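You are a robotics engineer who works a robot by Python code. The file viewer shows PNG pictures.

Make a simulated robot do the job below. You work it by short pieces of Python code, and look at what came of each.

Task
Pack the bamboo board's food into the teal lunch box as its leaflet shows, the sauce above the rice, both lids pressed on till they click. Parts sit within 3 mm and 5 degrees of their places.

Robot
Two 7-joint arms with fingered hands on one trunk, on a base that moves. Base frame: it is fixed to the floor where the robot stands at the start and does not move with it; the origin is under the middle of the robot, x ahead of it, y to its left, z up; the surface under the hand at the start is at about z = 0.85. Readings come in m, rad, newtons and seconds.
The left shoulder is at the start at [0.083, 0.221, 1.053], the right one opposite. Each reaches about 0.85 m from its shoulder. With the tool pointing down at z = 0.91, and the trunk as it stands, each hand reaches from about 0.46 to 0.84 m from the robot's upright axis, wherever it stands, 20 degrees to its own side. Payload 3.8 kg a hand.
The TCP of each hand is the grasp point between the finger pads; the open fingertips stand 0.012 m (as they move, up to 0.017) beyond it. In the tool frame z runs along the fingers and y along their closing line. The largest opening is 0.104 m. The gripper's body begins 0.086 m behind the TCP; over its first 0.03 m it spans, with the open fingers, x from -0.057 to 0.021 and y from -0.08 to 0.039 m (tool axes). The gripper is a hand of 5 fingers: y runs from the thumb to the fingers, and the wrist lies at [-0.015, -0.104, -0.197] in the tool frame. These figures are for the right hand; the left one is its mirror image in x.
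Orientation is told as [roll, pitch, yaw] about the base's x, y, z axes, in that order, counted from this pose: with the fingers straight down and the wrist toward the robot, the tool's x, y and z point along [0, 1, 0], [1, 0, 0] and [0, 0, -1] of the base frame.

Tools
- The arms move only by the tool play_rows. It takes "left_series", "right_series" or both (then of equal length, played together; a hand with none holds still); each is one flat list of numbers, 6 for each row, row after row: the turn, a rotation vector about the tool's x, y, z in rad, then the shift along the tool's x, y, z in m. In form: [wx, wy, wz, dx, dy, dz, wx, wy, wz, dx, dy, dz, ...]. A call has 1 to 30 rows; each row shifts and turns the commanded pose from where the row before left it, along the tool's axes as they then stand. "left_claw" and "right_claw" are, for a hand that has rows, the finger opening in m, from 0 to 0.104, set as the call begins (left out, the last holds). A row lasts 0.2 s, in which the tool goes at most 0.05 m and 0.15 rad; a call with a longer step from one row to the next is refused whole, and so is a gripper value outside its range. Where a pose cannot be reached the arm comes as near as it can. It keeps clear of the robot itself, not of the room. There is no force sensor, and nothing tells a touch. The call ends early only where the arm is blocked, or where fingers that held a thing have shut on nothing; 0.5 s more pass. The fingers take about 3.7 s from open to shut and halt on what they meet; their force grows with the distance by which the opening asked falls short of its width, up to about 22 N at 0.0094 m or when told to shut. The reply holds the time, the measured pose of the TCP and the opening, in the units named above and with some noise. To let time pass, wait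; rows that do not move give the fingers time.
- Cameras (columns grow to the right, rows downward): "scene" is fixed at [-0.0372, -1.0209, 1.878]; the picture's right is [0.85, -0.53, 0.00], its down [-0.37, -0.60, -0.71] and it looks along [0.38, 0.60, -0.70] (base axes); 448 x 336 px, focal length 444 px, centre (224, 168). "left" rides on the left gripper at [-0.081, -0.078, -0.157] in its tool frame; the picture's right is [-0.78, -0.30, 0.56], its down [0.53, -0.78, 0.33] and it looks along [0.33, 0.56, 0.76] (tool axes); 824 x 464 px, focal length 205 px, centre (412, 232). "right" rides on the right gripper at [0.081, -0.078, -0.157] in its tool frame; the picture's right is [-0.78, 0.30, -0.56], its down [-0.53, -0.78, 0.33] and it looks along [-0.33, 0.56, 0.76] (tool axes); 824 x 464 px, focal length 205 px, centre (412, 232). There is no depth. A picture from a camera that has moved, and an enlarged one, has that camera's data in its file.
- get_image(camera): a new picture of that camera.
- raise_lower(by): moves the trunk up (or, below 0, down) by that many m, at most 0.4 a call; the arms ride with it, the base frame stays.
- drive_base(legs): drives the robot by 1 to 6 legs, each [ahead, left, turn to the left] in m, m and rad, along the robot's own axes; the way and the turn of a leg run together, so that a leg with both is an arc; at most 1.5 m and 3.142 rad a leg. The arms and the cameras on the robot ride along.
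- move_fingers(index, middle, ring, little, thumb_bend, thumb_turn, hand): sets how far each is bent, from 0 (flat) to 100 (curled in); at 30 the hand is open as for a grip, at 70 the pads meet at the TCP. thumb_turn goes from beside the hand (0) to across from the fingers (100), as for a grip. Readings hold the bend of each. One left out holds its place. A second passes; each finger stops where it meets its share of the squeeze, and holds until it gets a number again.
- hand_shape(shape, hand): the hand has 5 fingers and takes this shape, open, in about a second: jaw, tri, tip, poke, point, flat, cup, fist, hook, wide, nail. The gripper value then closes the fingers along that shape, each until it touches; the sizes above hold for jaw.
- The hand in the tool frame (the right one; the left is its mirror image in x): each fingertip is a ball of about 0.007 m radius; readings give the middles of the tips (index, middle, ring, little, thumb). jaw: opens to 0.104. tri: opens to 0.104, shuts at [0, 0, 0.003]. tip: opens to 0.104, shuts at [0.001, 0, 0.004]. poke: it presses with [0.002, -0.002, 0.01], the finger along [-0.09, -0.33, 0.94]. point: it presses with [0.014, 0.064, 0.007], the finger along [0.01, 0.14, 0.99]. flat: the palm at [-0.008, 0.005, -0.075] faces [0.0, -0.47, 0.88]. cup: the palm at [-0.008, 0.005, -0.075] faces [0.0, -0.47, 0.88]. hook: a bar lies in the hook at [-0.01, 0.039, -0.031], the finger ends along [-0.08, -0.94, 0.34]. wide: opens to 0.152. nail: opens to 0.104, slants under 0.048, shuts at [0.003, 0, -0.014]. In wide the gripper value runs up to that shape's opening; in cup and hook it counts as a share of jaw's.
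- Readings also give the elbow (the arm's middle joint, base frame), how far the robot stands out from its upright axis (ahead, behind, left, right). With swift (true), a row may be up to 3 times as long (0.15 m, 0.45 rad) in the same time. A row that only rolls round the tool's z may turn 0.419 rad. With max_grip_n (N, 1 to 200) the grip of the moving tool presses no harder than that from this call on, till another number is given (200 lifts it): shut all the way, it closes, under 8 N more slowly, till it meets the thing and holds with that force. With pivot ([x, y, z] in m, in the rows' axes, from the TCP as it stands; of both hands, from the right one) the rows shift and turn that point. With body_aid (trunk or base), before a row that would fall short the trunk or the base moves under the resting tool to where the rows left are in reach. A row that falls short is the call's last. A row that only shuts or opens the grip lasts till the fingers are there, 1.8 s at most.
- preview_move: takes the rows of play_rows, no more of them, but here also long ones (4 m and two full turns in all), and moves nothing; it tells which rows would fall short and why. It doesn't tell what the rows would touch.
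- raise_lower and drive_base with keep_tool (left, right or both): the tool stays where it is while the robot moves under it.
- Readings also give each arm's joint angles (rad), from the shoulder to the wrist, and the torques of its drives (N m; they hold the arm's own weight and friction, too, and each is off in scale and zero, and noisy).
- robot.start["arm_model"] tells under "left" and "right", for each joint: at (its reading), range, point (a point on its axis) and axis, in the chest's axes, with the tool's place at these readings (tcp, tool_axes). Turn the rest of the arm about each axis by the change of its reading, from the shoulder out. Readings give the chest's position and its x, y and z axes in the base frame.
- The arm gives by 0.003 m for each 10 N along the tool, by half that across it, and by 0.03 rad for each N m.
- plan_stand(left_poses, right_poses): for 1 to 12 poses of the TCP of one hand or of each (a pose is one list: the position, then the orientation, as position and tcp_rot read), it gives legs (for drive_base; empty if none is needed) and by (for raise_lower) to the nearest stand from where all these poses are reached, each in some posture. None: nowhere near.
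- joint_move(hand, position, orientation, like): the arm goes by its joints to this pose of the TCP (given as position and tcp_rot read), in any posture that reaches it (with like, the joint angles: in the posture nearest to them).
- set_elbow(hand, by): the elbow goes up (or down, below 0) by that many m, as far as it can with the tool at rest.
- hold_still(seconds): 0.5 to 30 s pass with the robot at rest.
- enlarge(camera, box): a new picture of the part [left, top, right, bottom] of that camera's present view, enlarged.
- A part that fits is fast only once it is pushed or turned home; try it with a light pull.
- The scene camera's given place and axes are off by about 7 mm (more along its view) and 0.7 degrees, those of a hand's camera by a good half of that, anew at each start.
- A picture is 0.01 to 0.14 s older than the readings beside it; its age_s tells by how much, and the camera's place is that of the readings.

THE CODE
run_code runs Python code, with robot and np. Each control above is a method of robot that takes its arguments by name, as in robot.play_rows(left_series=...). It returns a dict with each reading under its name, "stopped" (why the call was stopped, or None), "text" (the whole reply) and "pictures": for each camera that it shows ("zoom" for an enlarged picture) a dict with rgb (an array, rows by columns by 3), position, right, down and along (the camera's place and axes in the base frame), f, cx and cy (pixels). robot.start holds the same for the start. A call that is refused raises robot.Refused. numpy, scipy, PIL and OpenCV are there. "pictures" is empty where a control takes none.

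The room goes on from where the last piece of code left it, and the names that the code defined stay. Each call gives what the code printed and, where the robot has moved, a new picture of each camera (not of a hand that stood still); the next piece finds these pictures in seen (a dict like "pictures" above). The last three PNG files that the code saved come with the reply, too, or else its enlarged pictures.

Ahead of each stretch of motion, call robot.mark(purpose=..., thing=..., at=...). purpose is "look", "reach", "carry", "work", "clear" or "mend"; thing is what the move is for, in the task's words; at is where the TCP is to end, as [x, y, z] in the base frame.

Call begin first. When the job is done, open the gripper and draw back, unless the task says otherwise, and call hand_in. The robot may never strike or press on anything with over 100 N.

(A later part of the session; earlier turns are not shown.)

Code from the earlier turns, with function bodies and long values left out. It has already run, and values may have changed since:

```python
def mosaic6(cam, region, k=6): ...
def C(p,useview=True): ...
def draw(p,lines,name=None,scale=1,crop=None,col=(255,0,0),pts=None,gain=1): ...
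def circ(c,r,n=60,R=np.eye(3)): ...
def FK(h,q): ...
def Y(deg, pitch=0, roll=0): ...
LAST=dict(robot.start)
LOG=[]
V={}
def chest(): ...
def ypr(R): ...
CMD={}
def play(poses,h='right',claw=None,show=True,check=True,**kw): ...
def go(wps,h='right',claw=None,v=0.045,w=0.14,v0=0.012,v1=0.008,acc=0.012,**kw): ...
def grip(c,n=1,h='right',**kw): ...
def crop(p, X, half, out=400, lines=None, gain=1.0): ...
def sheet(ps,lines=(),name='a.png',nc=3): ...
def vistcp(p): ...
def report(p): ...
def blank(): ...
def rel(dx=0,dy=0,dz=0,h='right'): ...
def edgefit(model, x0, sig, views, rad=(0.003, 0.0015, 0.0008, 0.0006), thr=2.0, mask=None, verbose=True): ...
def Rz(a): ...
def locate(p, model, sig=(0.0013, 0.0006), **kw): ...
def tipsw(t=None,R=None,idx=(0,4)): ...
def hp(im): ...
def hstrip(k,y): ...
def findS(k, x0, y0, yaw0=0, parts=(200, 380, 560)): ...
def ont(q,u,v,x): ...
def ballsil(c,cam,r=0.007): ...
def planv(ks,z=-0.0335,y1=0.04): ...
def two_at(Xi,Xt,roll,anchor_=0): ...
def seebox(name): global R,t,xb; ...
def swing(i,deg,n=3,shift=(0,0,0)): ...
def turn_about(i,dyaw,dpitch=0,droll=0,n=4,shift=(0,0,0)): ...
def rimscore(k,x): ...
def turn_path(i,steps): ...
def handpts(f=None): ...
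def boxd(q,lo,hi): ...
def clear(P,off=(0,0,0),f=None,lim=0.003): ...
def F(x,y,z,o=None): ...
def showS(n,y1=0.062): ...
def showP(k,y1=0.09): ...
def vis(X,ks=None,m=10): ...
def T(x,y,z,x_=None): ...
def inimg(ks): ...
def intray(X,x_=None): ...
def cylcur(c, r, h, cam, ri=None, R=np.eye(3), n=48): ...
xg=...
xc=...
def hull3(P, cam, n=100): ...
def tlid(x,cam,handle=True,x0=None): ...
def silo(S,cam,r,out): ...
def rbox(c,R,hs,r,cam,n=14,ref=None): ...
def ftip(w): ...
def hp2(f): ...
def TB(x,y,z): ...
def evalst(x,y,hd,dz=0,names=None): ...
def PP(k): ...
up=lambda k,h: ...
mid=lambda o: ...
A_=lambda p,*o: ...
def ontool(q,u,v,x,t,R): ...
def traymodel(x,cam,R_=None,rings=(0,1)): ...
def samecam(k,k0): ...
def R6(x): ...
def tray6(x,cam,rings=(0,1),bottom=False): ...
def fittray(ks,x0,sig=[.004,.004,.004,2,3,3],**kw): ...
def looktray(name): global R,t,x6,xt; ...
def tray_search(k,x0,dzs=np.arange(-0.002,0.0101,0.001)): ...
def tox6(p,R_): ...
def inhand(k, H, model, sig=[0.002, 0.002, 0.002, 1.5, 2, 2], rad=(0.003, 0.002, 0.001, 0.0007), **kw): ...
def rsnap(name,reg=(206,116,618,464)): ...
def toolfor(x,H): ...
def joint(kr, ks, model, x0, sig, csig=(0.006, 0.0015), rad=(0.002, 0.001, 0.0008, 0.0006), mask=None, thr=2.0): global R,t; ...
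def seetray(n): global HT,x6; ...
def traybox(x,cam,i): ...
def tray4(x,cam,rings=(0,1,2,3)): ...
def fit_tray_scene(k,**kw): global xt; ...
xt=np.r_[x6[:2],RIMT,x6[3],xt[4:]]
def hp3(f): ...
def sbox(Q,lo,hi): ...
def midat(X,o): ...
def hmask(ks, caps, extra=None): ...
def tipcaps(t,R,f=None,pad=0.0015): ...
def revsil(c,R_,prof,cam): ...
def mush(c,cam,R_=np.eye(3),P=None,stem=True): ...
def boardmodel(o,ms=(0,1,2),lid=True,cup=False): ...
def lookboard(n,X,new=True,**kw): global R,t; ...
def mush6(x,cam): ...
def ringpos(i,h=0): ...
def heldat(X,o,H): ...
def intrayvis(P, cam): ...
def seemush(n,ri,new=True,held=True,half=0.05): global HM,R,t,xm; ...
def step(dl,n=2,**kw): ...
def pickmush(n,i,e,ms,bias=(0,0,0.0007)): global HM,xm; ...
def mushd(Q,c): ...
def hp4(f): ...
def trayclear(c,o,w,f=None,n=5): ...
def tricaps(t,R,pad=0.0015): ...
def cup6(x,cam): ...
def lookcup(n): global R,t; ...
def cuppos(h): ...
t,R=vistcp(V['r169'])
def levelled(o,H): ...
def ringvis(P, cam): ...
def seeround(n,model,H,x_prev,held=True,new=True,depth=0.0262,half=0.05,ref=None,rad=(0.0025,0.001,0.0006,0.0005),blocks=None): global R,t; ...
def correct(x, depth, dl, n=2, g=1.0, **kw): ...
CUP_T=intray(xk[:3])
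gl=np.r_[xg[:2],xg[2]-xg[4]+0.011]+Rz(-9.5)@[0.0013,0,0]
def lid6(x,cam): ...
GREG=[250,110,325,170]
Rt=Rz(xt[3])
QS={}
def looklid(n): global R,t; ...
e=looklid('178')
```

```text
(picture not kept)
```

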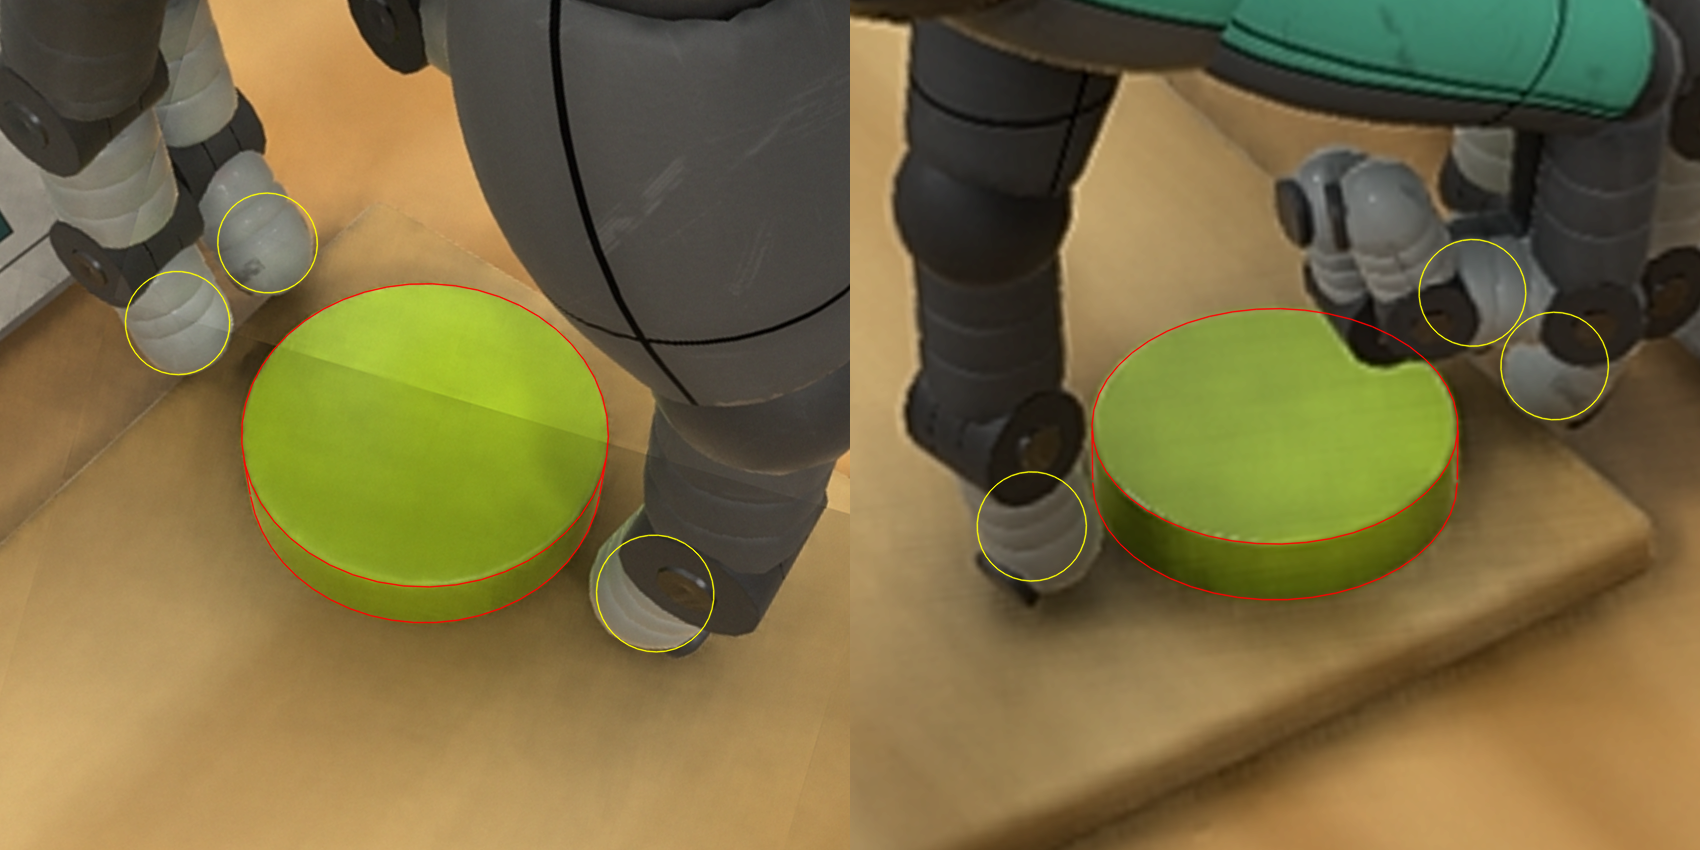

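```python
pa,Ra=CMD['right']; oG=(-9.5,1.1,0); thl=np.array(LAST['right_fingertips'][4])
pb=pa+Ra@thl-Y(*oG)@thl+[0,0,0.0016]
play([(pb,Y(*oG))])
grip(0.0,1,max_grip_n=6)
rsnap('r179'); V['s179']=mosaic6('scene',GREG); blank(); t,R=report(V['r179'])
ks=['r179','s179']; cams=[C(V[k])['position'] for k in ks]
x2=edgefit(lambda x,j:lid6(x,cams[1]),np.r_[xg[:3],0,0,0],[.004,.004,.0002,.01,2,2],[V['s179']],rad=(0.005,0.003,0.001,0.0005),mask=hmask(ks[1:],tricaps(t,R)),thr=1.2)
xd=joint('r179',['s179'],lambda x,cam,i:lid6(x,cam),x2,[.002,.002,.0005,.01,3,3],rad=(0.003,0.001,0.0006),mask=hmask(ks,tricaps(t,R)),thr=1.2); print(((xd[:3]-xg[:3])*1000).round(1),xd[3:].round(1))
HG=(R.T@(xd[:3]-t),R.T@R6(xd)); print('in hand',(HG[0]*1000).round(1),[((a-xd[:3])@Rz(-9.5)*1000).round(1) for a in tipsw(t,R,(0,1,4))])
sheet([draw(q,[lid6(xd,q['position']),[ballsil(a,q['position']) for a in tipsw(t,R,(0,1,4))]]) for q in [crop(V[k],xg[:3],0.055,850,gain=1.5) for k in ks]],nc=2)
```

```text
t 449.8 stopped: None | pos [0.7694, -0.1315, 0.8719] rpy [-0.3  0.8 -9.7] w 0.0601
   q [0.583, 0.948, -0.524, 1.346, 0.623, -1.045, 0.735] tau [13.86, 6.26, 4.73, 1.99, 0.02, 0.2, 0.01] elbow [0.361, -0.2496, 1.0945] base [0.0766, 0.1276, 0.347] chest [0.065, 0.1221, 1.2419]
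   rows 1 meas-cmd mm [1.1 1.2 1.6] deg [-0.24 -0.3  -0.29]
t 452.5 stopped: None | pos [0.7691, -0.1309, 0.8721] rpy [-0.2  1.  -9.7] w 0.0451
   q [0.585, 0.948, -0.522, 1.347, 0.627, -1.047, 0.733] tau [14.55, 5.95, 4.91, 1.51, -0.16, 0.24, -0.06] elbow [0.36, -0.2463, 1.0976] base [0.0767, 0.1276, 0.347] chest [0.0651, 0.1221, 1.2419]
   rows 1 meas-cmd mm [0.8 1.8 1.8] deg [-0.24 -0.07 -0.17]
   bend [48.0, 46.0, 98.0, 99.0, 59.0, 100.0] tips [[0.009, 0.0349, 0.0043], [-0.0083, 0.0375, 0.0044], [-0.0256, -0.0068, -0.0589], [-0.0361, -0.0079, -0.0647], [0.0002, -0.0222, 0.0031]]
seen tcp [ 0.7698 -0.1309  0.8718] [-9.68  1.   -0.2 ] | minus cmd [1.5 1.8 1.5] [-0.18 -0.1  -0.2 ]
fit n [28] of [88] median mm 0.19
fit n [43, 37] of [88, 88] median mm 0.19
seen tcp [ 0.7672 -0.1321  0.8705] [-9.68  1.01 -0.18] | minus cmd [-1.1  0.5  0.3] [-0.18 -0.09 -0.18]
[ 2.2 -0.8  0.1] [-0.  -1.2 -8.2]
in hand [-0.1  4.8  1.5] [array([30.1,  9. , -3.4]), array([32.6, -8.3, -3.5]), array([-27. ,   0.4,  -1.1])]
at 452 s; pictures: scene, right, z.png, a.png
```

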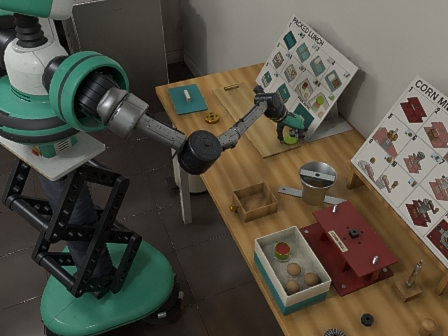

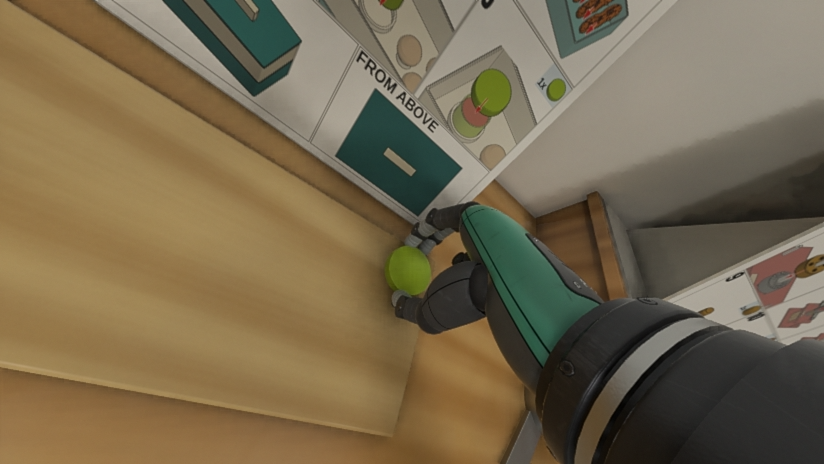

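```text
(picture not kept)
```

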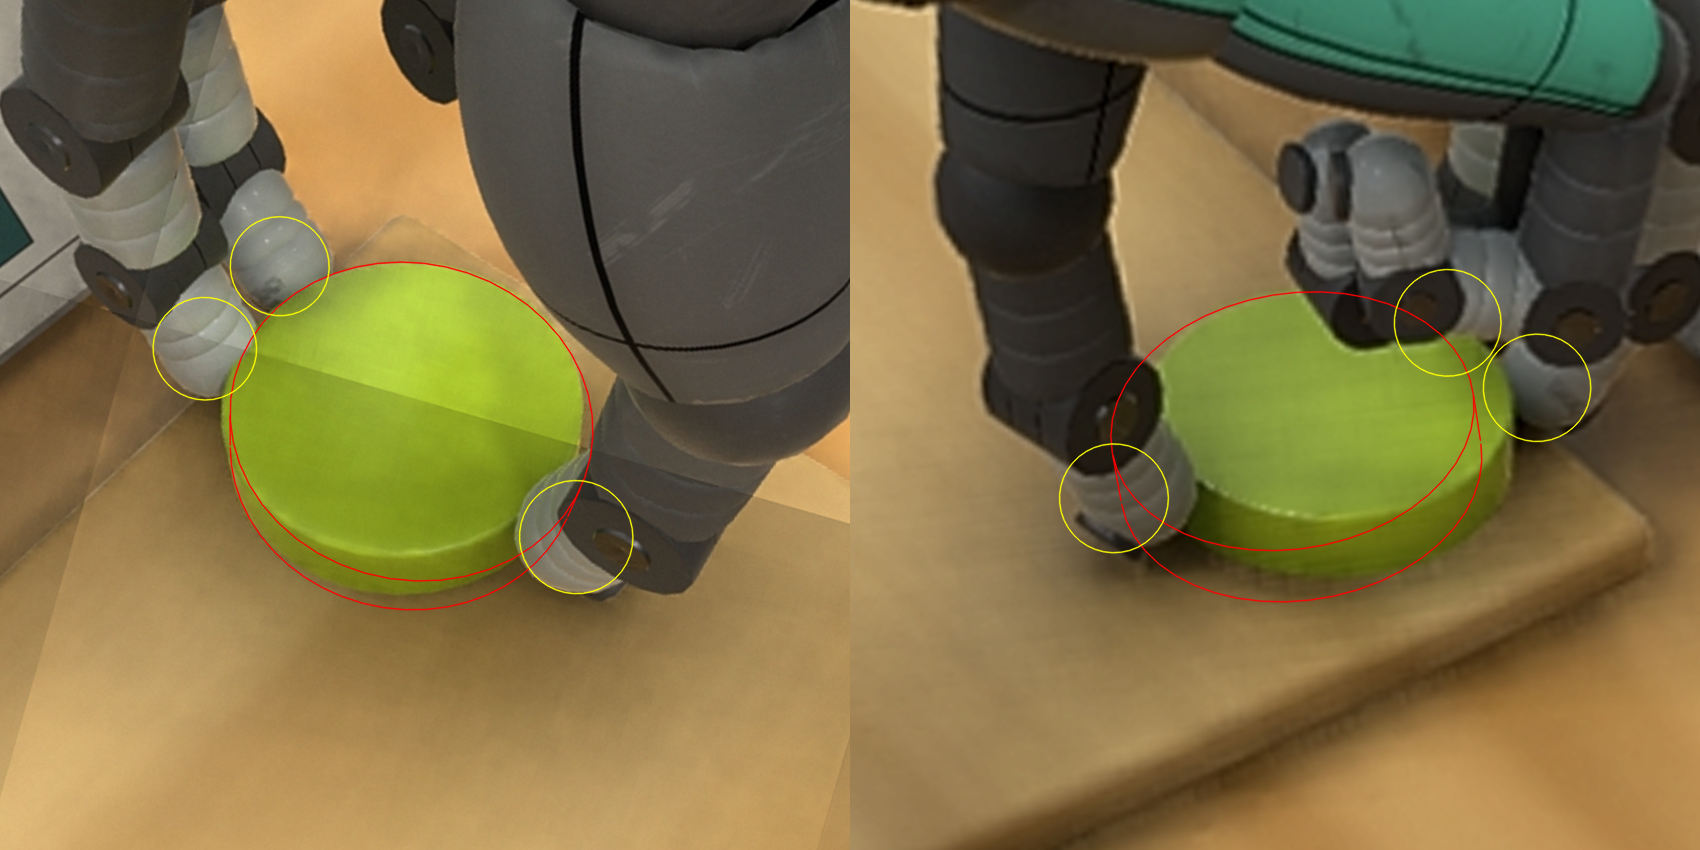

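```python
xd=joint('r179',['s179'],lambda x,cam,i:lid6(x,cam),np.r_[xg[:3]+Rz(-9.5)@[0.008,0,0],0,0,0],[.003,.003,.0005,.01,2,2],rad=(0.002,0.001,0.0006),mask=hmask(ks,tricaps(t,R)),thr=1.2); print(((xd[:3]-xg[:3])*1000).round(1),xd[3:].round(1))
HG=(R.T@(xd[:3]-t),R.T@R6(xd)); print('in hand',(HG[0]*1000).round(1),[((a-xd[:3])@Rz(-9.5)*1000).round(1) for a in tipsw(t,R,(0,1,4))])
oG2=(xt[3]-15,1.1,0); CUP=T(*CUP_T)
robot.mark(purpose='carry',thing='green cup lid',at=[float(v) for v in heldat(CUP+[0,0,0.002],oG2,HG).round(3)])
go([(rel(0,0,0.014),None)],v=0.007,v0=0.002,v1=0.005,acc=0.002); print(LAST['right_fingertips'])
rsnap('r180',(309,174,515,348)); t,R=vistcp(V['r180'])
HG,xd=inhand('r180',HG,lid6,sig=[.002,.002,.002,.01,3,3],rad=(0.0025,0.001,0.0005),mask=hmask(['r180'],tricaps(t,R)),thr=1.2)
V['s180']=mosaic6('scene',GREG); blank()
sheet([draw(q,[lid6(xd,q['position'])]) for q in [crop(V[k],xd[:3],0.055,800,gain=1.5) for k in ['r180','s180']]],nc=2)
```

```text
fit n [72, 55] of [88, 88] median mm 0.07
seen tcp [ 0.7706 -0.1316  0.8713] [-9.69  0.91 -0.28] | minus cmd [2.3 1.1 1. ] [-0.19 -0.19 -0.28]
[ 8.3 -1.7  0.1] [ 0.  -0.2  0.7]
in hand [-1.   7.7  2.2] [array([27.2,  9.9, -2.5]), array([29.8, -7.4, -2.6]), array([-29.9,   1.3,  -0.4])]
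t 453.8 stopped: None | pos [0.769, -0.1318, 0.8849] rpy [-0.2  0.9 -9.7] w 0.0442
   q [0.593, 0.96, -0.513, 1.37, 0.637, -1.075, 0.731] tau [15.96, 7.35, 6.16, 2.05, -0.28, 0.49, -0.04] elbow [0.3616, -0.2505, 1.0988] base [0.0766, 0.1276, 0.347] chest [0.0651, 0.122, 1.2419]
   rows 4 meas-cmd mm [0.7 0.9 0.6] deg [-0.24 -0.18 -0.17]
[[0.009, 0.0349, 0.0043], [-0.0088, 0.0364, 0.0041], [-0.0253, -0.0041, -0.0663], [-0.0365, -0.0054, -0.0712], [-0.0016, -0.0221, 0.003]]
fit n [61] of [88] median mm 0.06
in hand mm [-0.8  7.2  1.9] moved [ 0.2 -0.5 -0.3] turned [ 0.44 -0.66 -0.  ] | world [ 0.7763 -0.1335  0.883 ] [-0.08 -0.72  1.3 ]
at 454 s; pictures: scene, right, z.png, a.png
```

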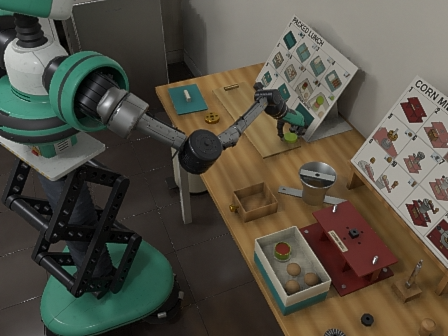

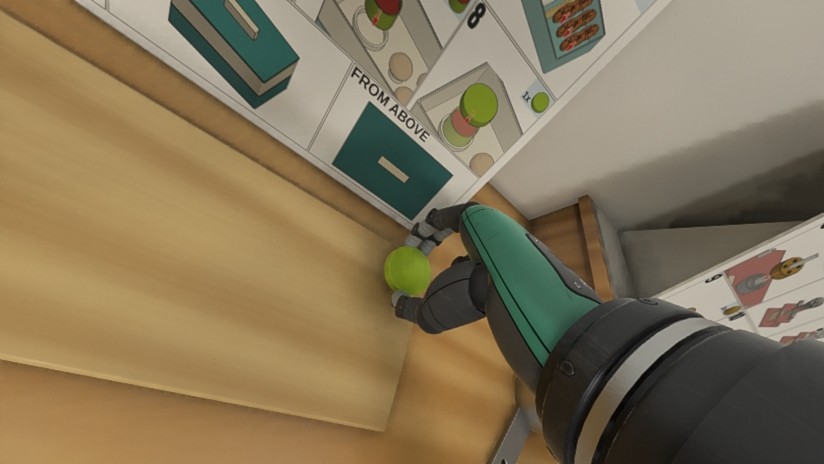

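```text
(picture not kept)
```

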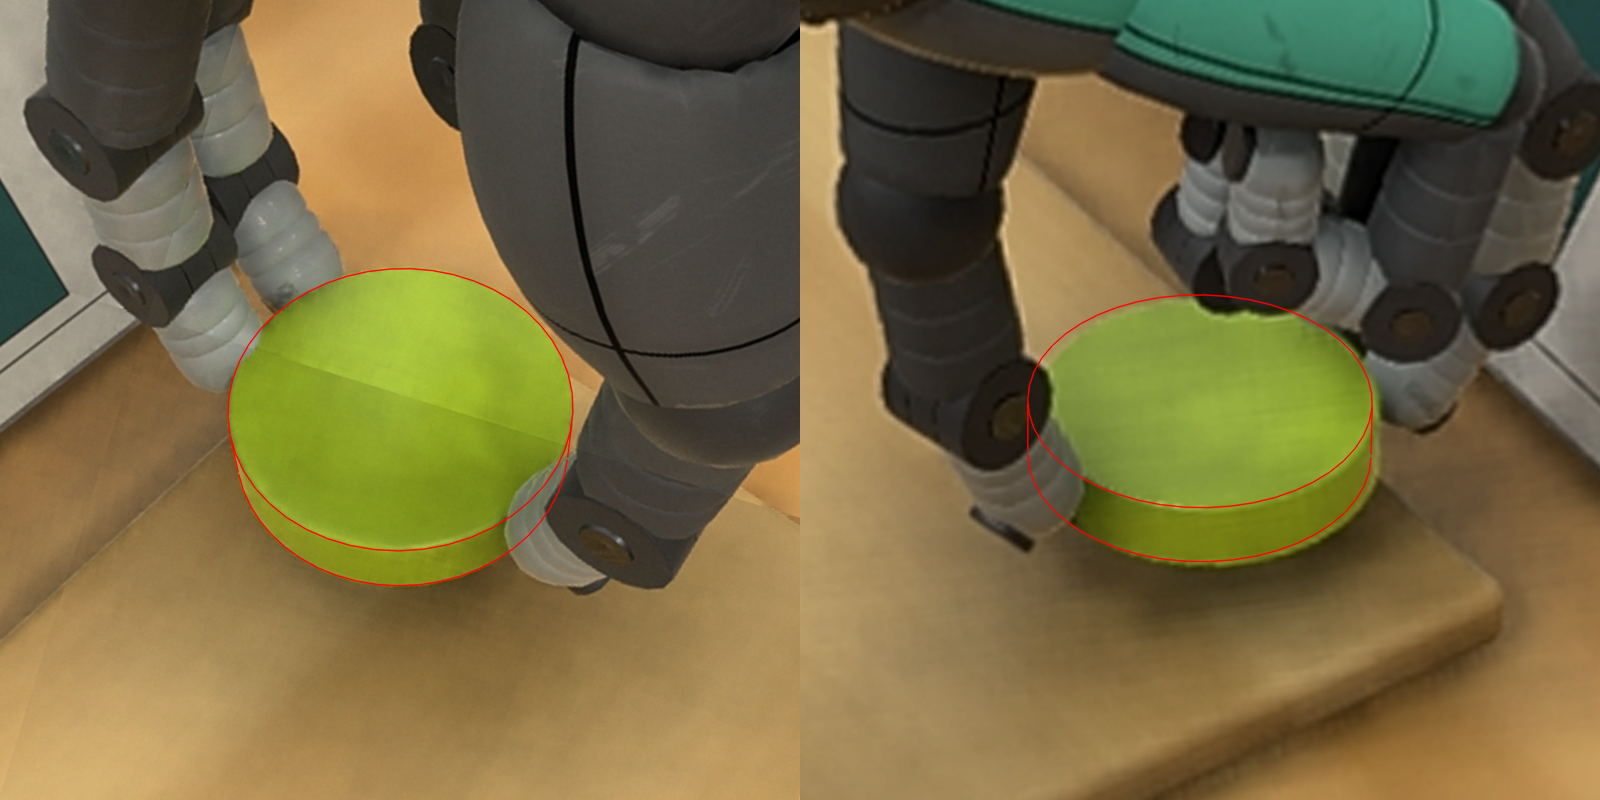

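```python
oG3=levelled(oG2,HG); print(oG3); offT=np.array([0.002,0.0003,0.0])
pe=heldat(CUP+[0,0,xg[4]+0.007],oG3,HG)-offT
go([([0.745,-0.155,0.93],(-10,0.8,0)),([0.58,-0.33,0.99],(-17,*oG3[1:])),(pe+[0.02,0.035,0.04],oG3),(pe+[0.001,0.002,0.017],oG3),(pe,oG3)],v=0.038,v0=0.006,v1=0.004,acc=0.006)
print(LAST['right_fingertips'])
cupblock=lambda:[(T(*CUP_T)-[0,0,0.004],T(*CUP_T)-[0,0,0.018],0.023)]
xd,HG,sb=seeround('181',lid6,HG,xd,depth=xg[4],ref=CUP_T,blocks=cupblock())
```

```text
[-24.8564  -0.231    0.6607]
t 458.2 stopped: None | pos [0.4428, -0.5151, 0.9447] rpy [  0.3  -0.2 -25. ] w 0.0442
   q [0.202, 2.267, -1.574, 1.703, 1.271, 0.337, 1.14] tau [1.39, 11.88, 0.81, -3.59, 0.36, 0.27, -0.05] elbow [0.2371, -0.3096, 1.3995] base [0.0766, 0.1276, 0.347] chest [0.0655, 0.1212, 1.2403]
   rows 20 meas-cmd mm [ 2.7 -0.5 -0.8] deg [-0.12  0.06 -0.32]
[[0.009, 0.0349, 0.0043], [-0.0088, 0.0364, 0.0041], [-0.0253, -0.0041, -0.0663], [-0.0365, -0.0054, -0.0712], [-0.0016, -0.0221, 0.003]]
tray [ 0.4411 -0.5628  0.9417 -9.8584]
fit n [62] of [399] median mm 0.04
seen tcp [ 0.4429 -0.5145  0.945 ] [-25.07   0.18   0.19] | minus cmd [ 2.8  0.1 -0.5] [-0.22  0.41 -0.47]
fit n [62, 31] of [88, 88] median mm 0.08
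top off mm [ 0.9  -0.48  5.95] foot [ 0.96 -0.54  5.95] tilt [-0.4 -0.4] in hand [-1.   7.4  2.5]
tips in tray [array([29.6, 47.4, -1.1]), array([26.3, 29.8, -0.9]), array([-28.2,  52.1,   0.4])]
at 458 s; pictures: scene, right, z.png, a.png
```

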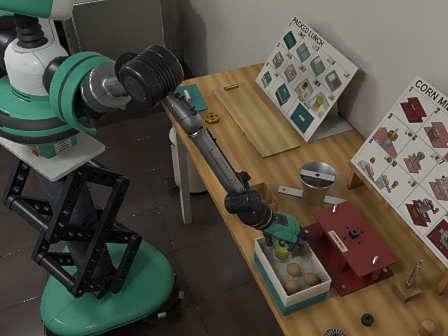

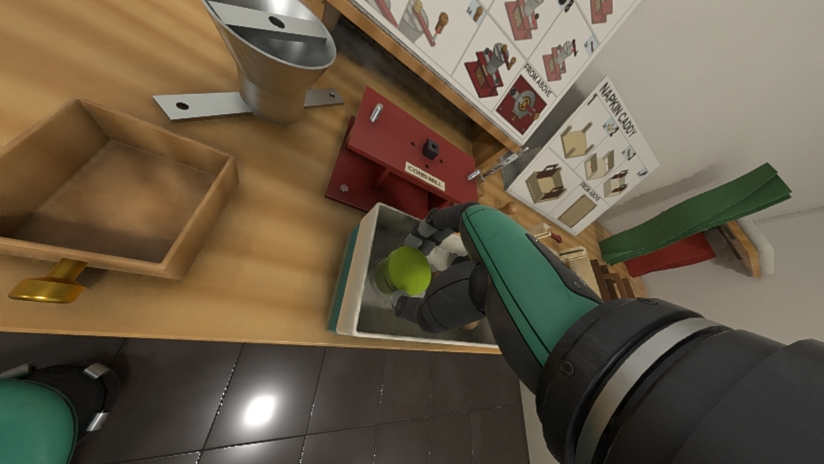

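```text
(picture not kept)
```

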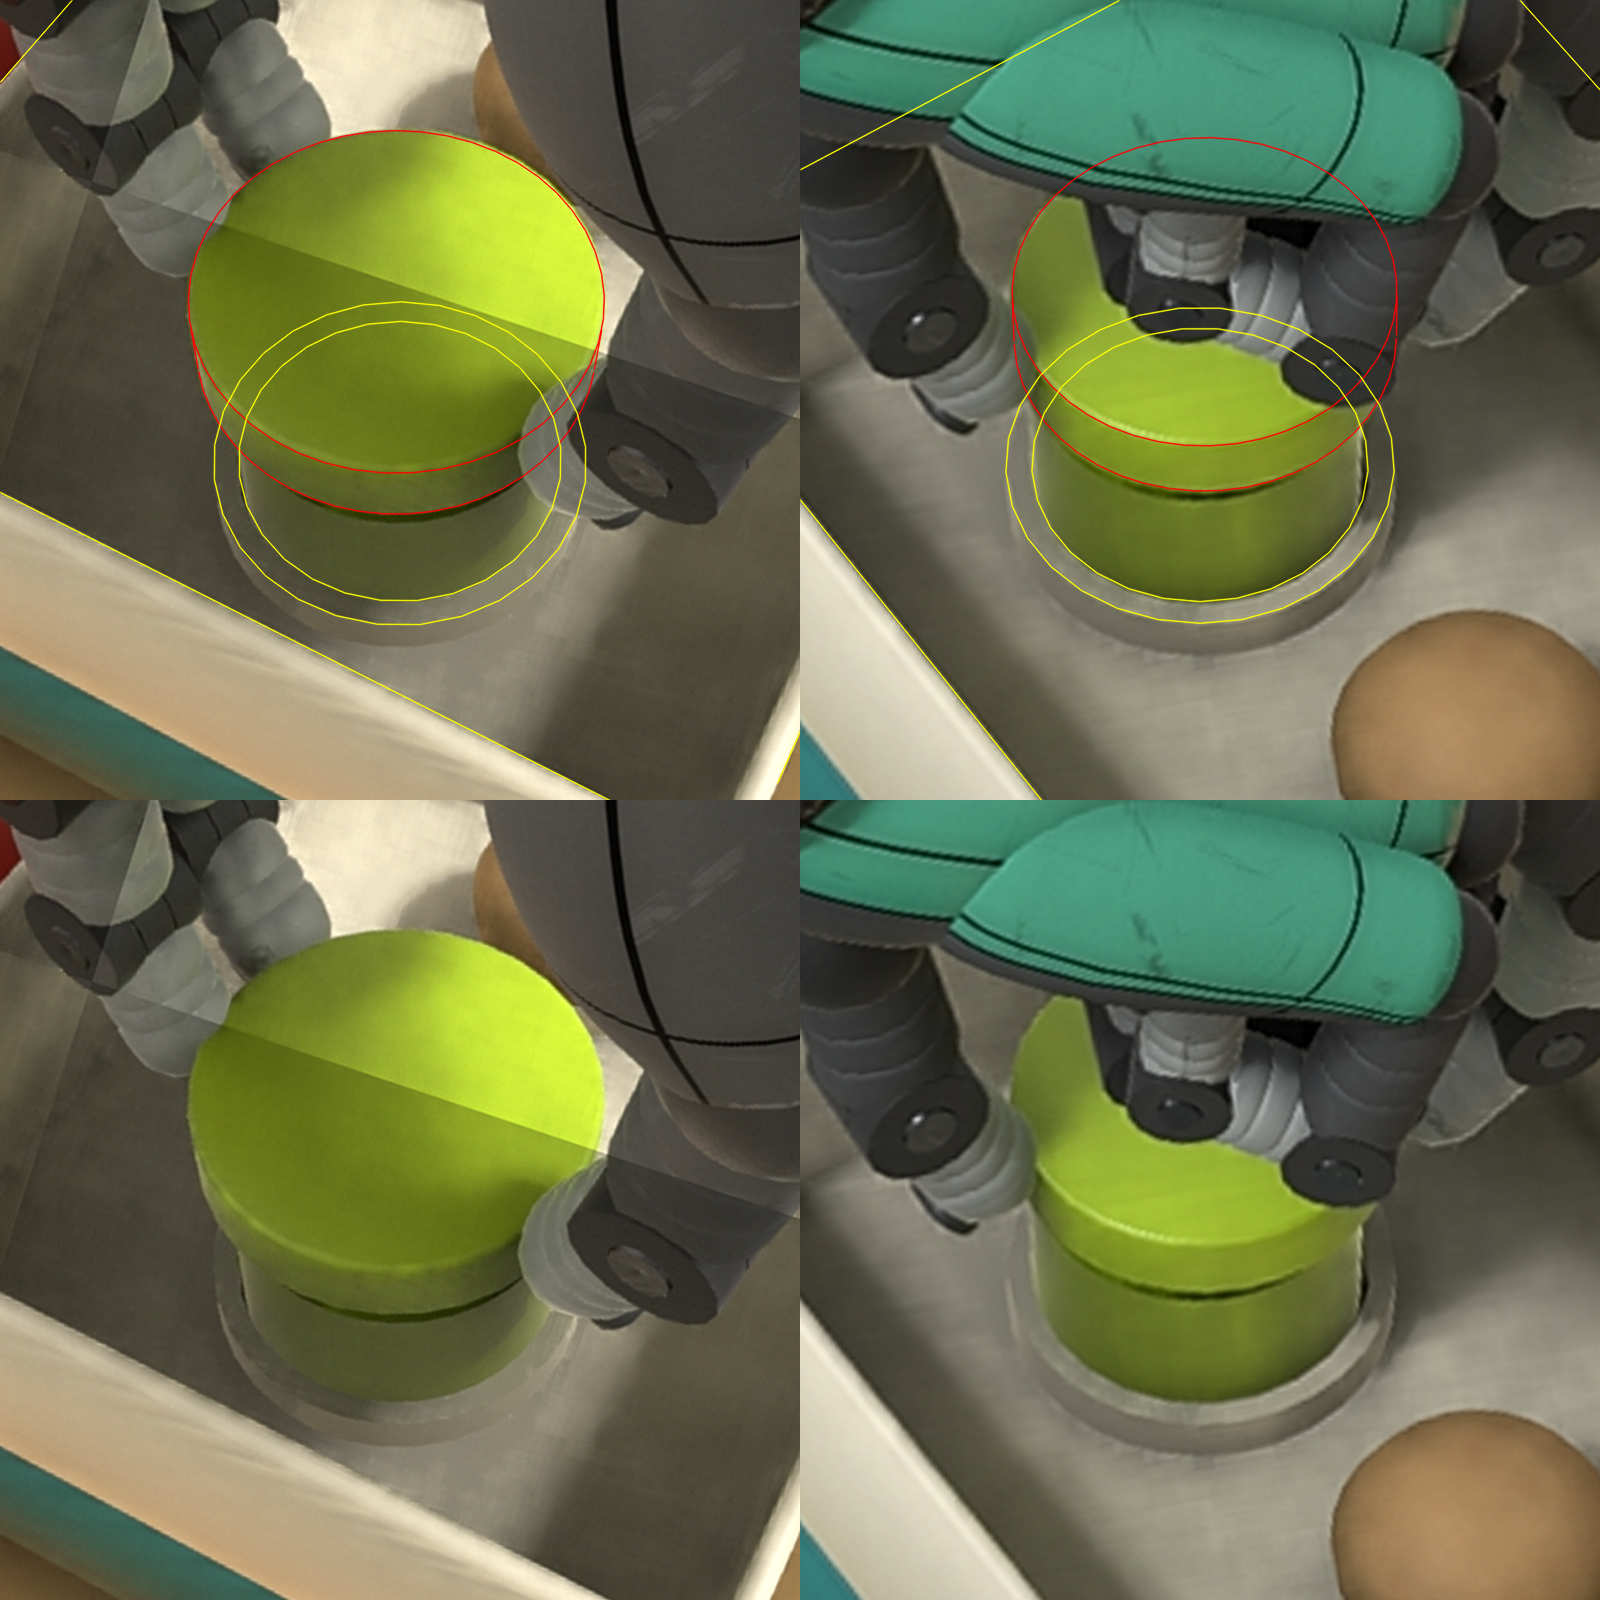

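```python
cam=C(V['s176t'])['position']
y=edgefit(lambda x,i:[circ(T(x[0],x[1],CUP_T[2]),r) for r in (xc[3],xc[5])],CUP_T[:2],[.002,.002],[V['s176t']],rad=(0.0007,0.0005)); print(CUP_T,y); 
CUP_T=np.r_[y,CUP_T[2]]
sb=intray(xd[:3]-R6(xd)[:,2]*xg[4])-CUP_T; print(sb)
correct(xd,xg[4],Rt@[-sb[0]*0.7,-sb[1]*0.8,0.0018-sb[2]],2,g=0.8)
xd,HG,sb=seeround('182',lid6,HG,xd,depth=xg[4],ref=CUP_T,blocks=cupblock())
```

```text
fit n [117] of [120] median mm 0.05
[-0.0005  0.0454 -0.0146] [-0.0006  0.0454]
[ 0.0011 -0.0005  0.006 ]
t 458.9 stopped: None | pos [0.441, -0.5141, 0.9412] rpy [  0.9  -0.3 -24.9] w 0.0442
   q [0.215, 2.255, -1.587, 1.698, 1.278, 0.342, 1.129] tau [1.42, 11.61, 0.72, -3.66, 0.35, 0.32, -0.04] elbow [0.2355, -0.3133, 1.3964] base [0.0766, 0.1276, 0.347] chest [0.0654, 0.1212, 1.2403]
   rows 2 meas-cmd mm [ 1.5  0.  -0.2] deg [-0.01 -0.44 -0.02]
tray [ 0.4411 -0.5628  0.9417 -9.857 ]
fit n [65] of [399] median mm 0.03
seen tcp [ 0.4412 -0.5136  0.9412] [-24.9   -0.25   0.82] | minus cmd [ 1.7  0.5 -0.2] [-0.04 -0.4  -0.06]
fit n [61, 30] of [88, 88] median mm 0.07
top off mm [-0.5  -0.05  1.72] foot [-0.47 -0.13  1.72] tilt [-0.5 -0.2] in hand [-1.2  7.7  2.9]
tips in tray [array([27.8, 48.2, -4.5]), array([24.6, 30.6, -4.6]), array([-30. ,  52.7,  -3.6])]
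at 459 s; pictures: scene, right, z.png, a.png
```

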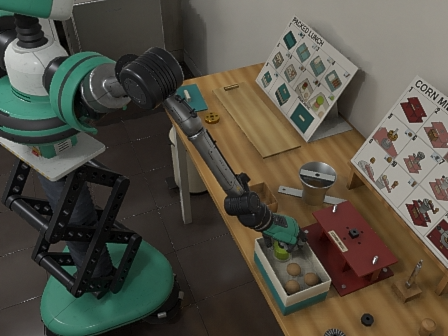

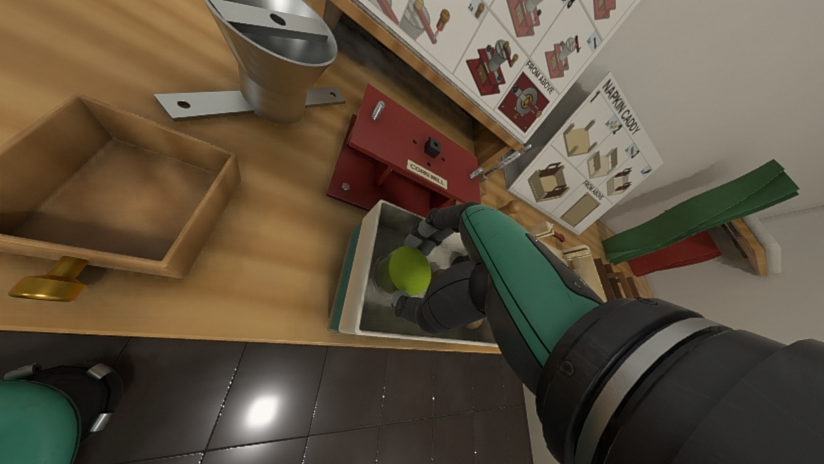

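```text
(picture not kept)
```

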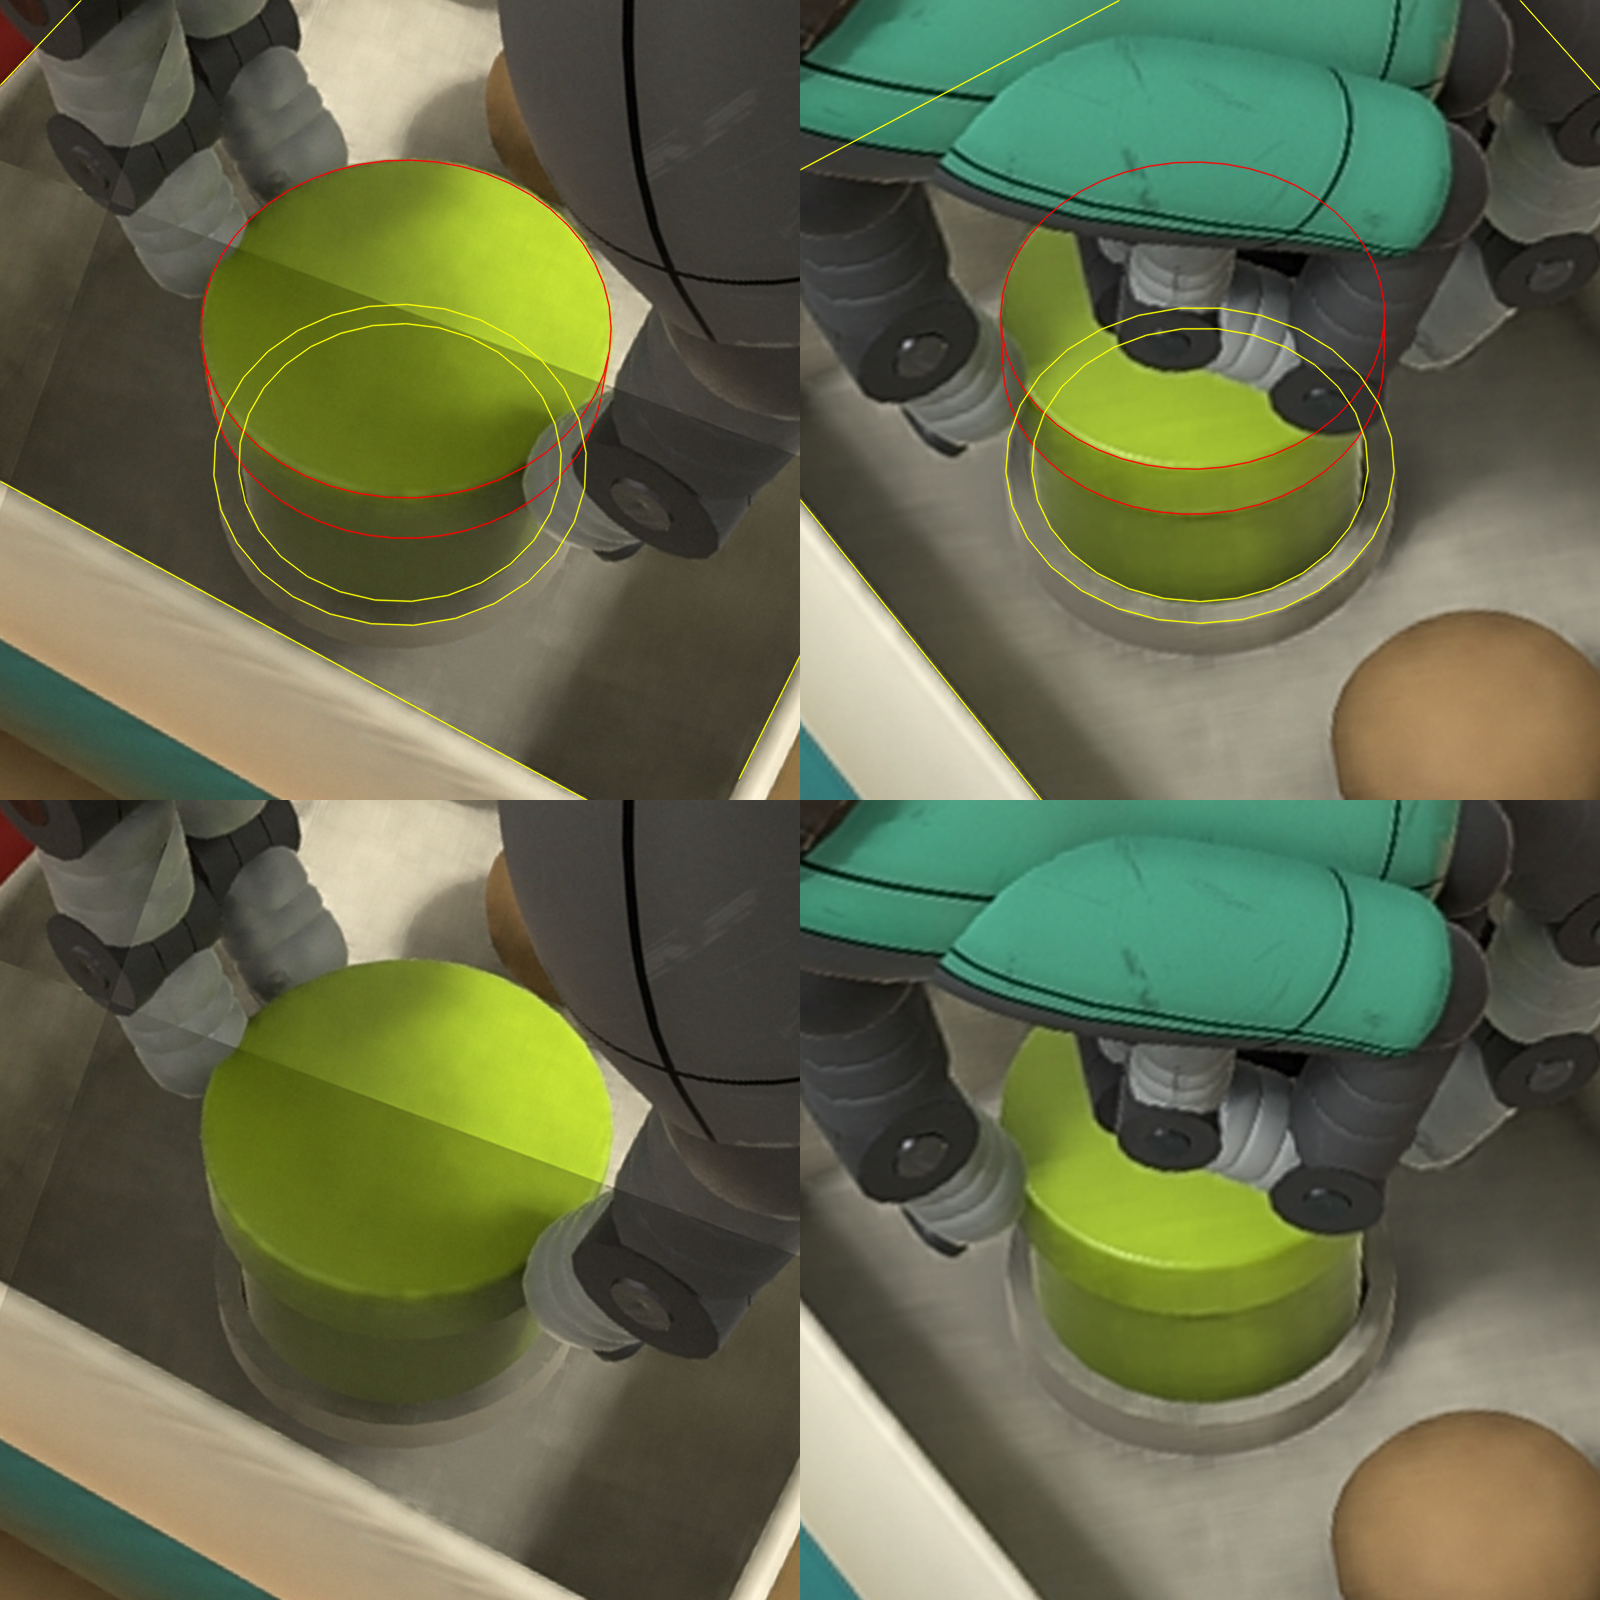

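```python
TAU0=np.mean([l['right_joint torques'] for l in LOG[-2:]],0)
def force(tau0=None):
    x,Rx,P,A=FK('right',np.array(LAST['right_joint angles'])); J=np.cross(A,x-P); dt=np.array(LAST['right_joint torques'])-(TAU0 if tau0 is None else tau0)
    w=1/np.array([.4,.4,.2,.2,.06,.06,.04]); F_=-np.linalg.lstsq(J*w[:,None],dt*w,rcond=None)[0]; F_=chest()[1]@F_; print('force on hand N',F_.round(1)); return F_
pa,Ra=CMD['right']; play([(pa+Rt@[0.0005,0.0001,-z],Ra) for z in (0.0008,0.0023,0.004)]); force()
xd,HG,sb=seeround('183',lid6,HG,xd,depth=xg[4],ref=CUP_T,blocks=cupblock())
```

```text
t 459.8 stopped: None | pos [0.4411, -0.5135, 0.9369] rpy [  0.9   0.3 -24.9] w 0.0442
   q [0.202, 2.243, -1.58, 1.689, 1.269, 0.342, 1.143] tau [1.49, 11.81, 0.69, -3.81, 0.38, 0.33, -0.07] elbow [0.2398, -0.313, 1.3975] base [0.0766, 0.1276, 0.347] chest [0.0654, 0.1213, 1.2403]
   rows 3 meas-cmd mm [ 1.1  0.6 -0.5] deg [-0.01  0.14 -0.02]
force on hand N [ 0.   0.1 -0.4]
tray [ 0.4411 -0.5628  0.9417 -9.863 ]
fit n [71] of [399] median mm 0.04
seen tcp [ 0.4421 -0.5131  0.9366] [-25.2    0.94   0.69] | minus cmd [ 2.1  1.  -0.8] [-0.34  0.79 -0.19]
fit n [61, 30] of [88, 88] median mm 0.09
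top off mm [-0.03  0.71 -2.77] foot [-0.06  0.73 -2.77] tilt [0.2 0.2] in hand [-1.1  7.5  2.6]
tips in tray [array([28.5, 48.7, -9.9]), array([25.2, 31.1, -9.9]), array([-29.3,  53.5,  -7.8])]
at 460 s; pictures: scene, right, z.png, a.png
```

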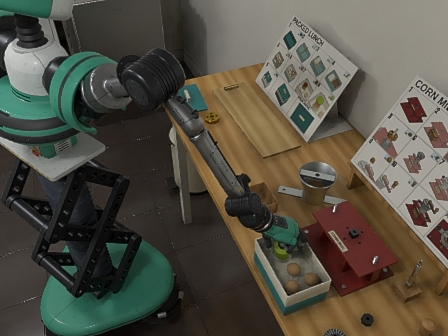

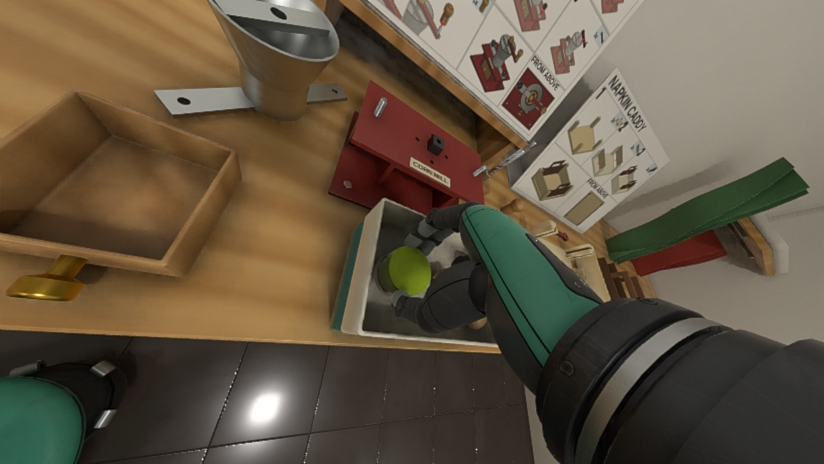

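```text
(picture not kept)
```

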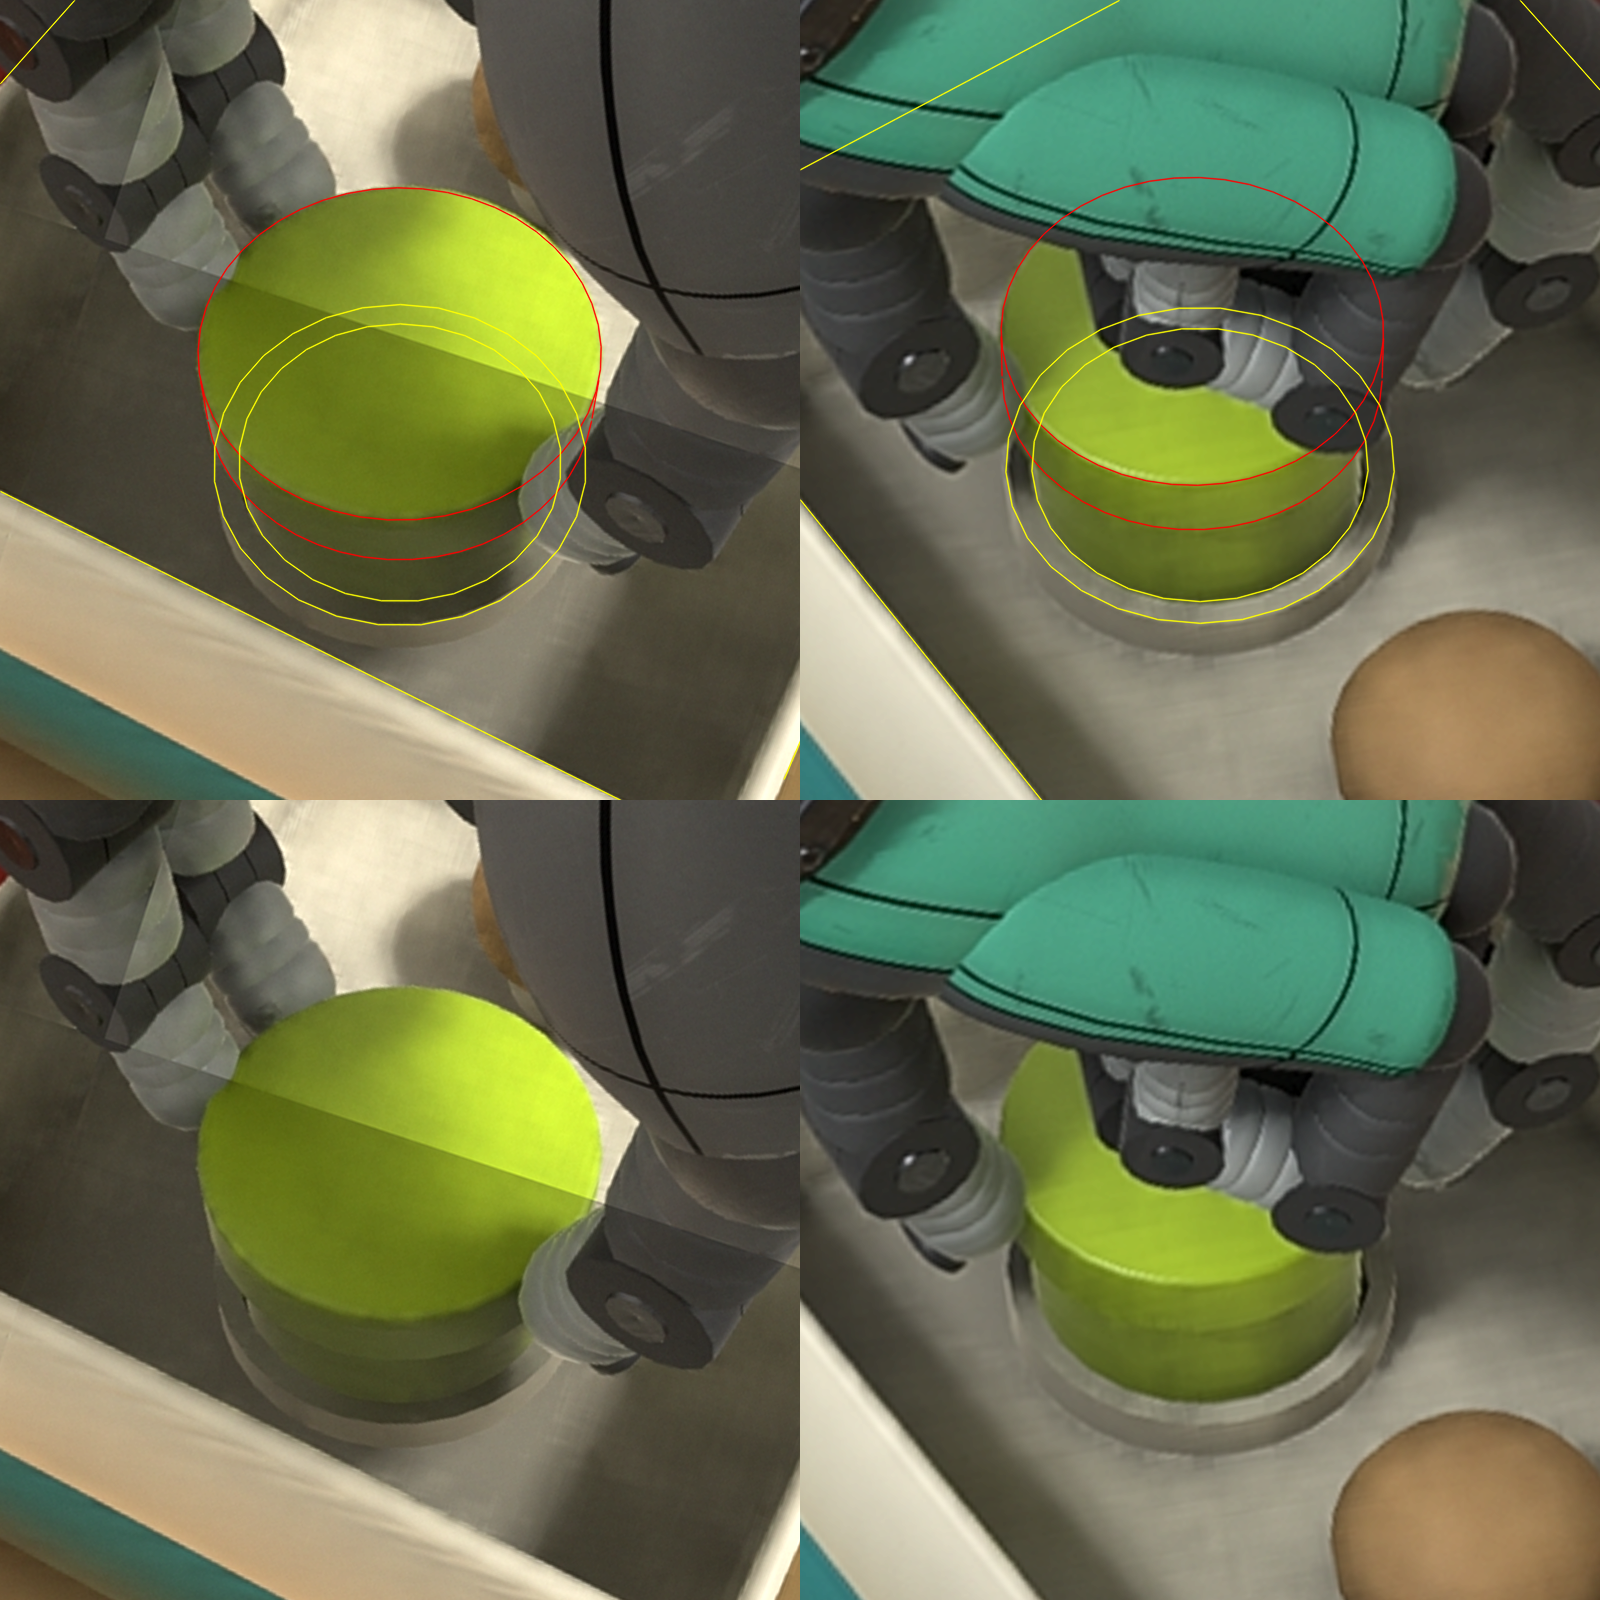

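```python
TAU0=np.mean([l['right_joint torques'] for l in LOG[-3:]],0)
robot.mark(purpose='work',thing='green cup lid',at=[float(v) for v in rel(dz=-0.007).round(3)])
pa,Ra=CMD['right']; play([(pa+Rt@[0,-0.0005,-z],Ra) for z in (0.0012,0.0026,0.004)],max_grip_n=12); force(); print(LAST['right_fingertips'])
xd,HG,sb=seeround('184',lid6,HG,xd,depth=xg[4],ref=CUP_T,blocks=cupblock())
```

```text
t 460.9 stopped: None | pos [0.4404, -0.5154, 0.9328] rpy [  0.9   0.2 -24.9] w 0.0429
   q [0.215, 2.234, -1.587, 1.686, 1.276, 0.339, 1.129] tau [0.34, 11.08, 0.85, -3.66, 0.17, 0.36, 0.03] elbow [0.2389, -0.3169, 1.3942] base [0.0766, 0.1276, 0.347] chest [0.0655, 0.1213, 1.2403]
   rows 3 meas-cmd mm [ 0.5 -0.8 -0.6] deg [-0.01  0.02 -0.02]
force on hand N [ 0.2 -0.6  0.3]
[[0.0089, 0.0335, 0.0042], [-0.0091, 0.0343, 0.0044], [-0.0248, -0.0044, -0.0659], [-0.0365, -0.0054, -0.0712], [0.0, -0.0205, 0.0031]]
tray [ 0.441  -0.5627  0.9417 -9.808 ]
fit n [68] of [399] median mm 0.03
seen tcp [ 0.4413 -0.5138  0.9335] [-25.11   0.71   0.59] | minus cmd [1.3 0.8 0.1] [-0.25  0.55 -0.29]
fit n [57, 29] of [88, 88] median mm 0.10
top off mm [-0.38 -0.08 -5.86] foot [-0.4  -0.1  -5.86] tilt [-0.1  0.1] in hand [-1.   7.6  2.7]
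tips in tray [array([ 26.6,  48.1, -12.8]), array([ 22.6,  30.5, -13.2]), array([-27.9,  53.7, -11.1])]
at 461 s; pictures: scene, right, z.png, a.png
```

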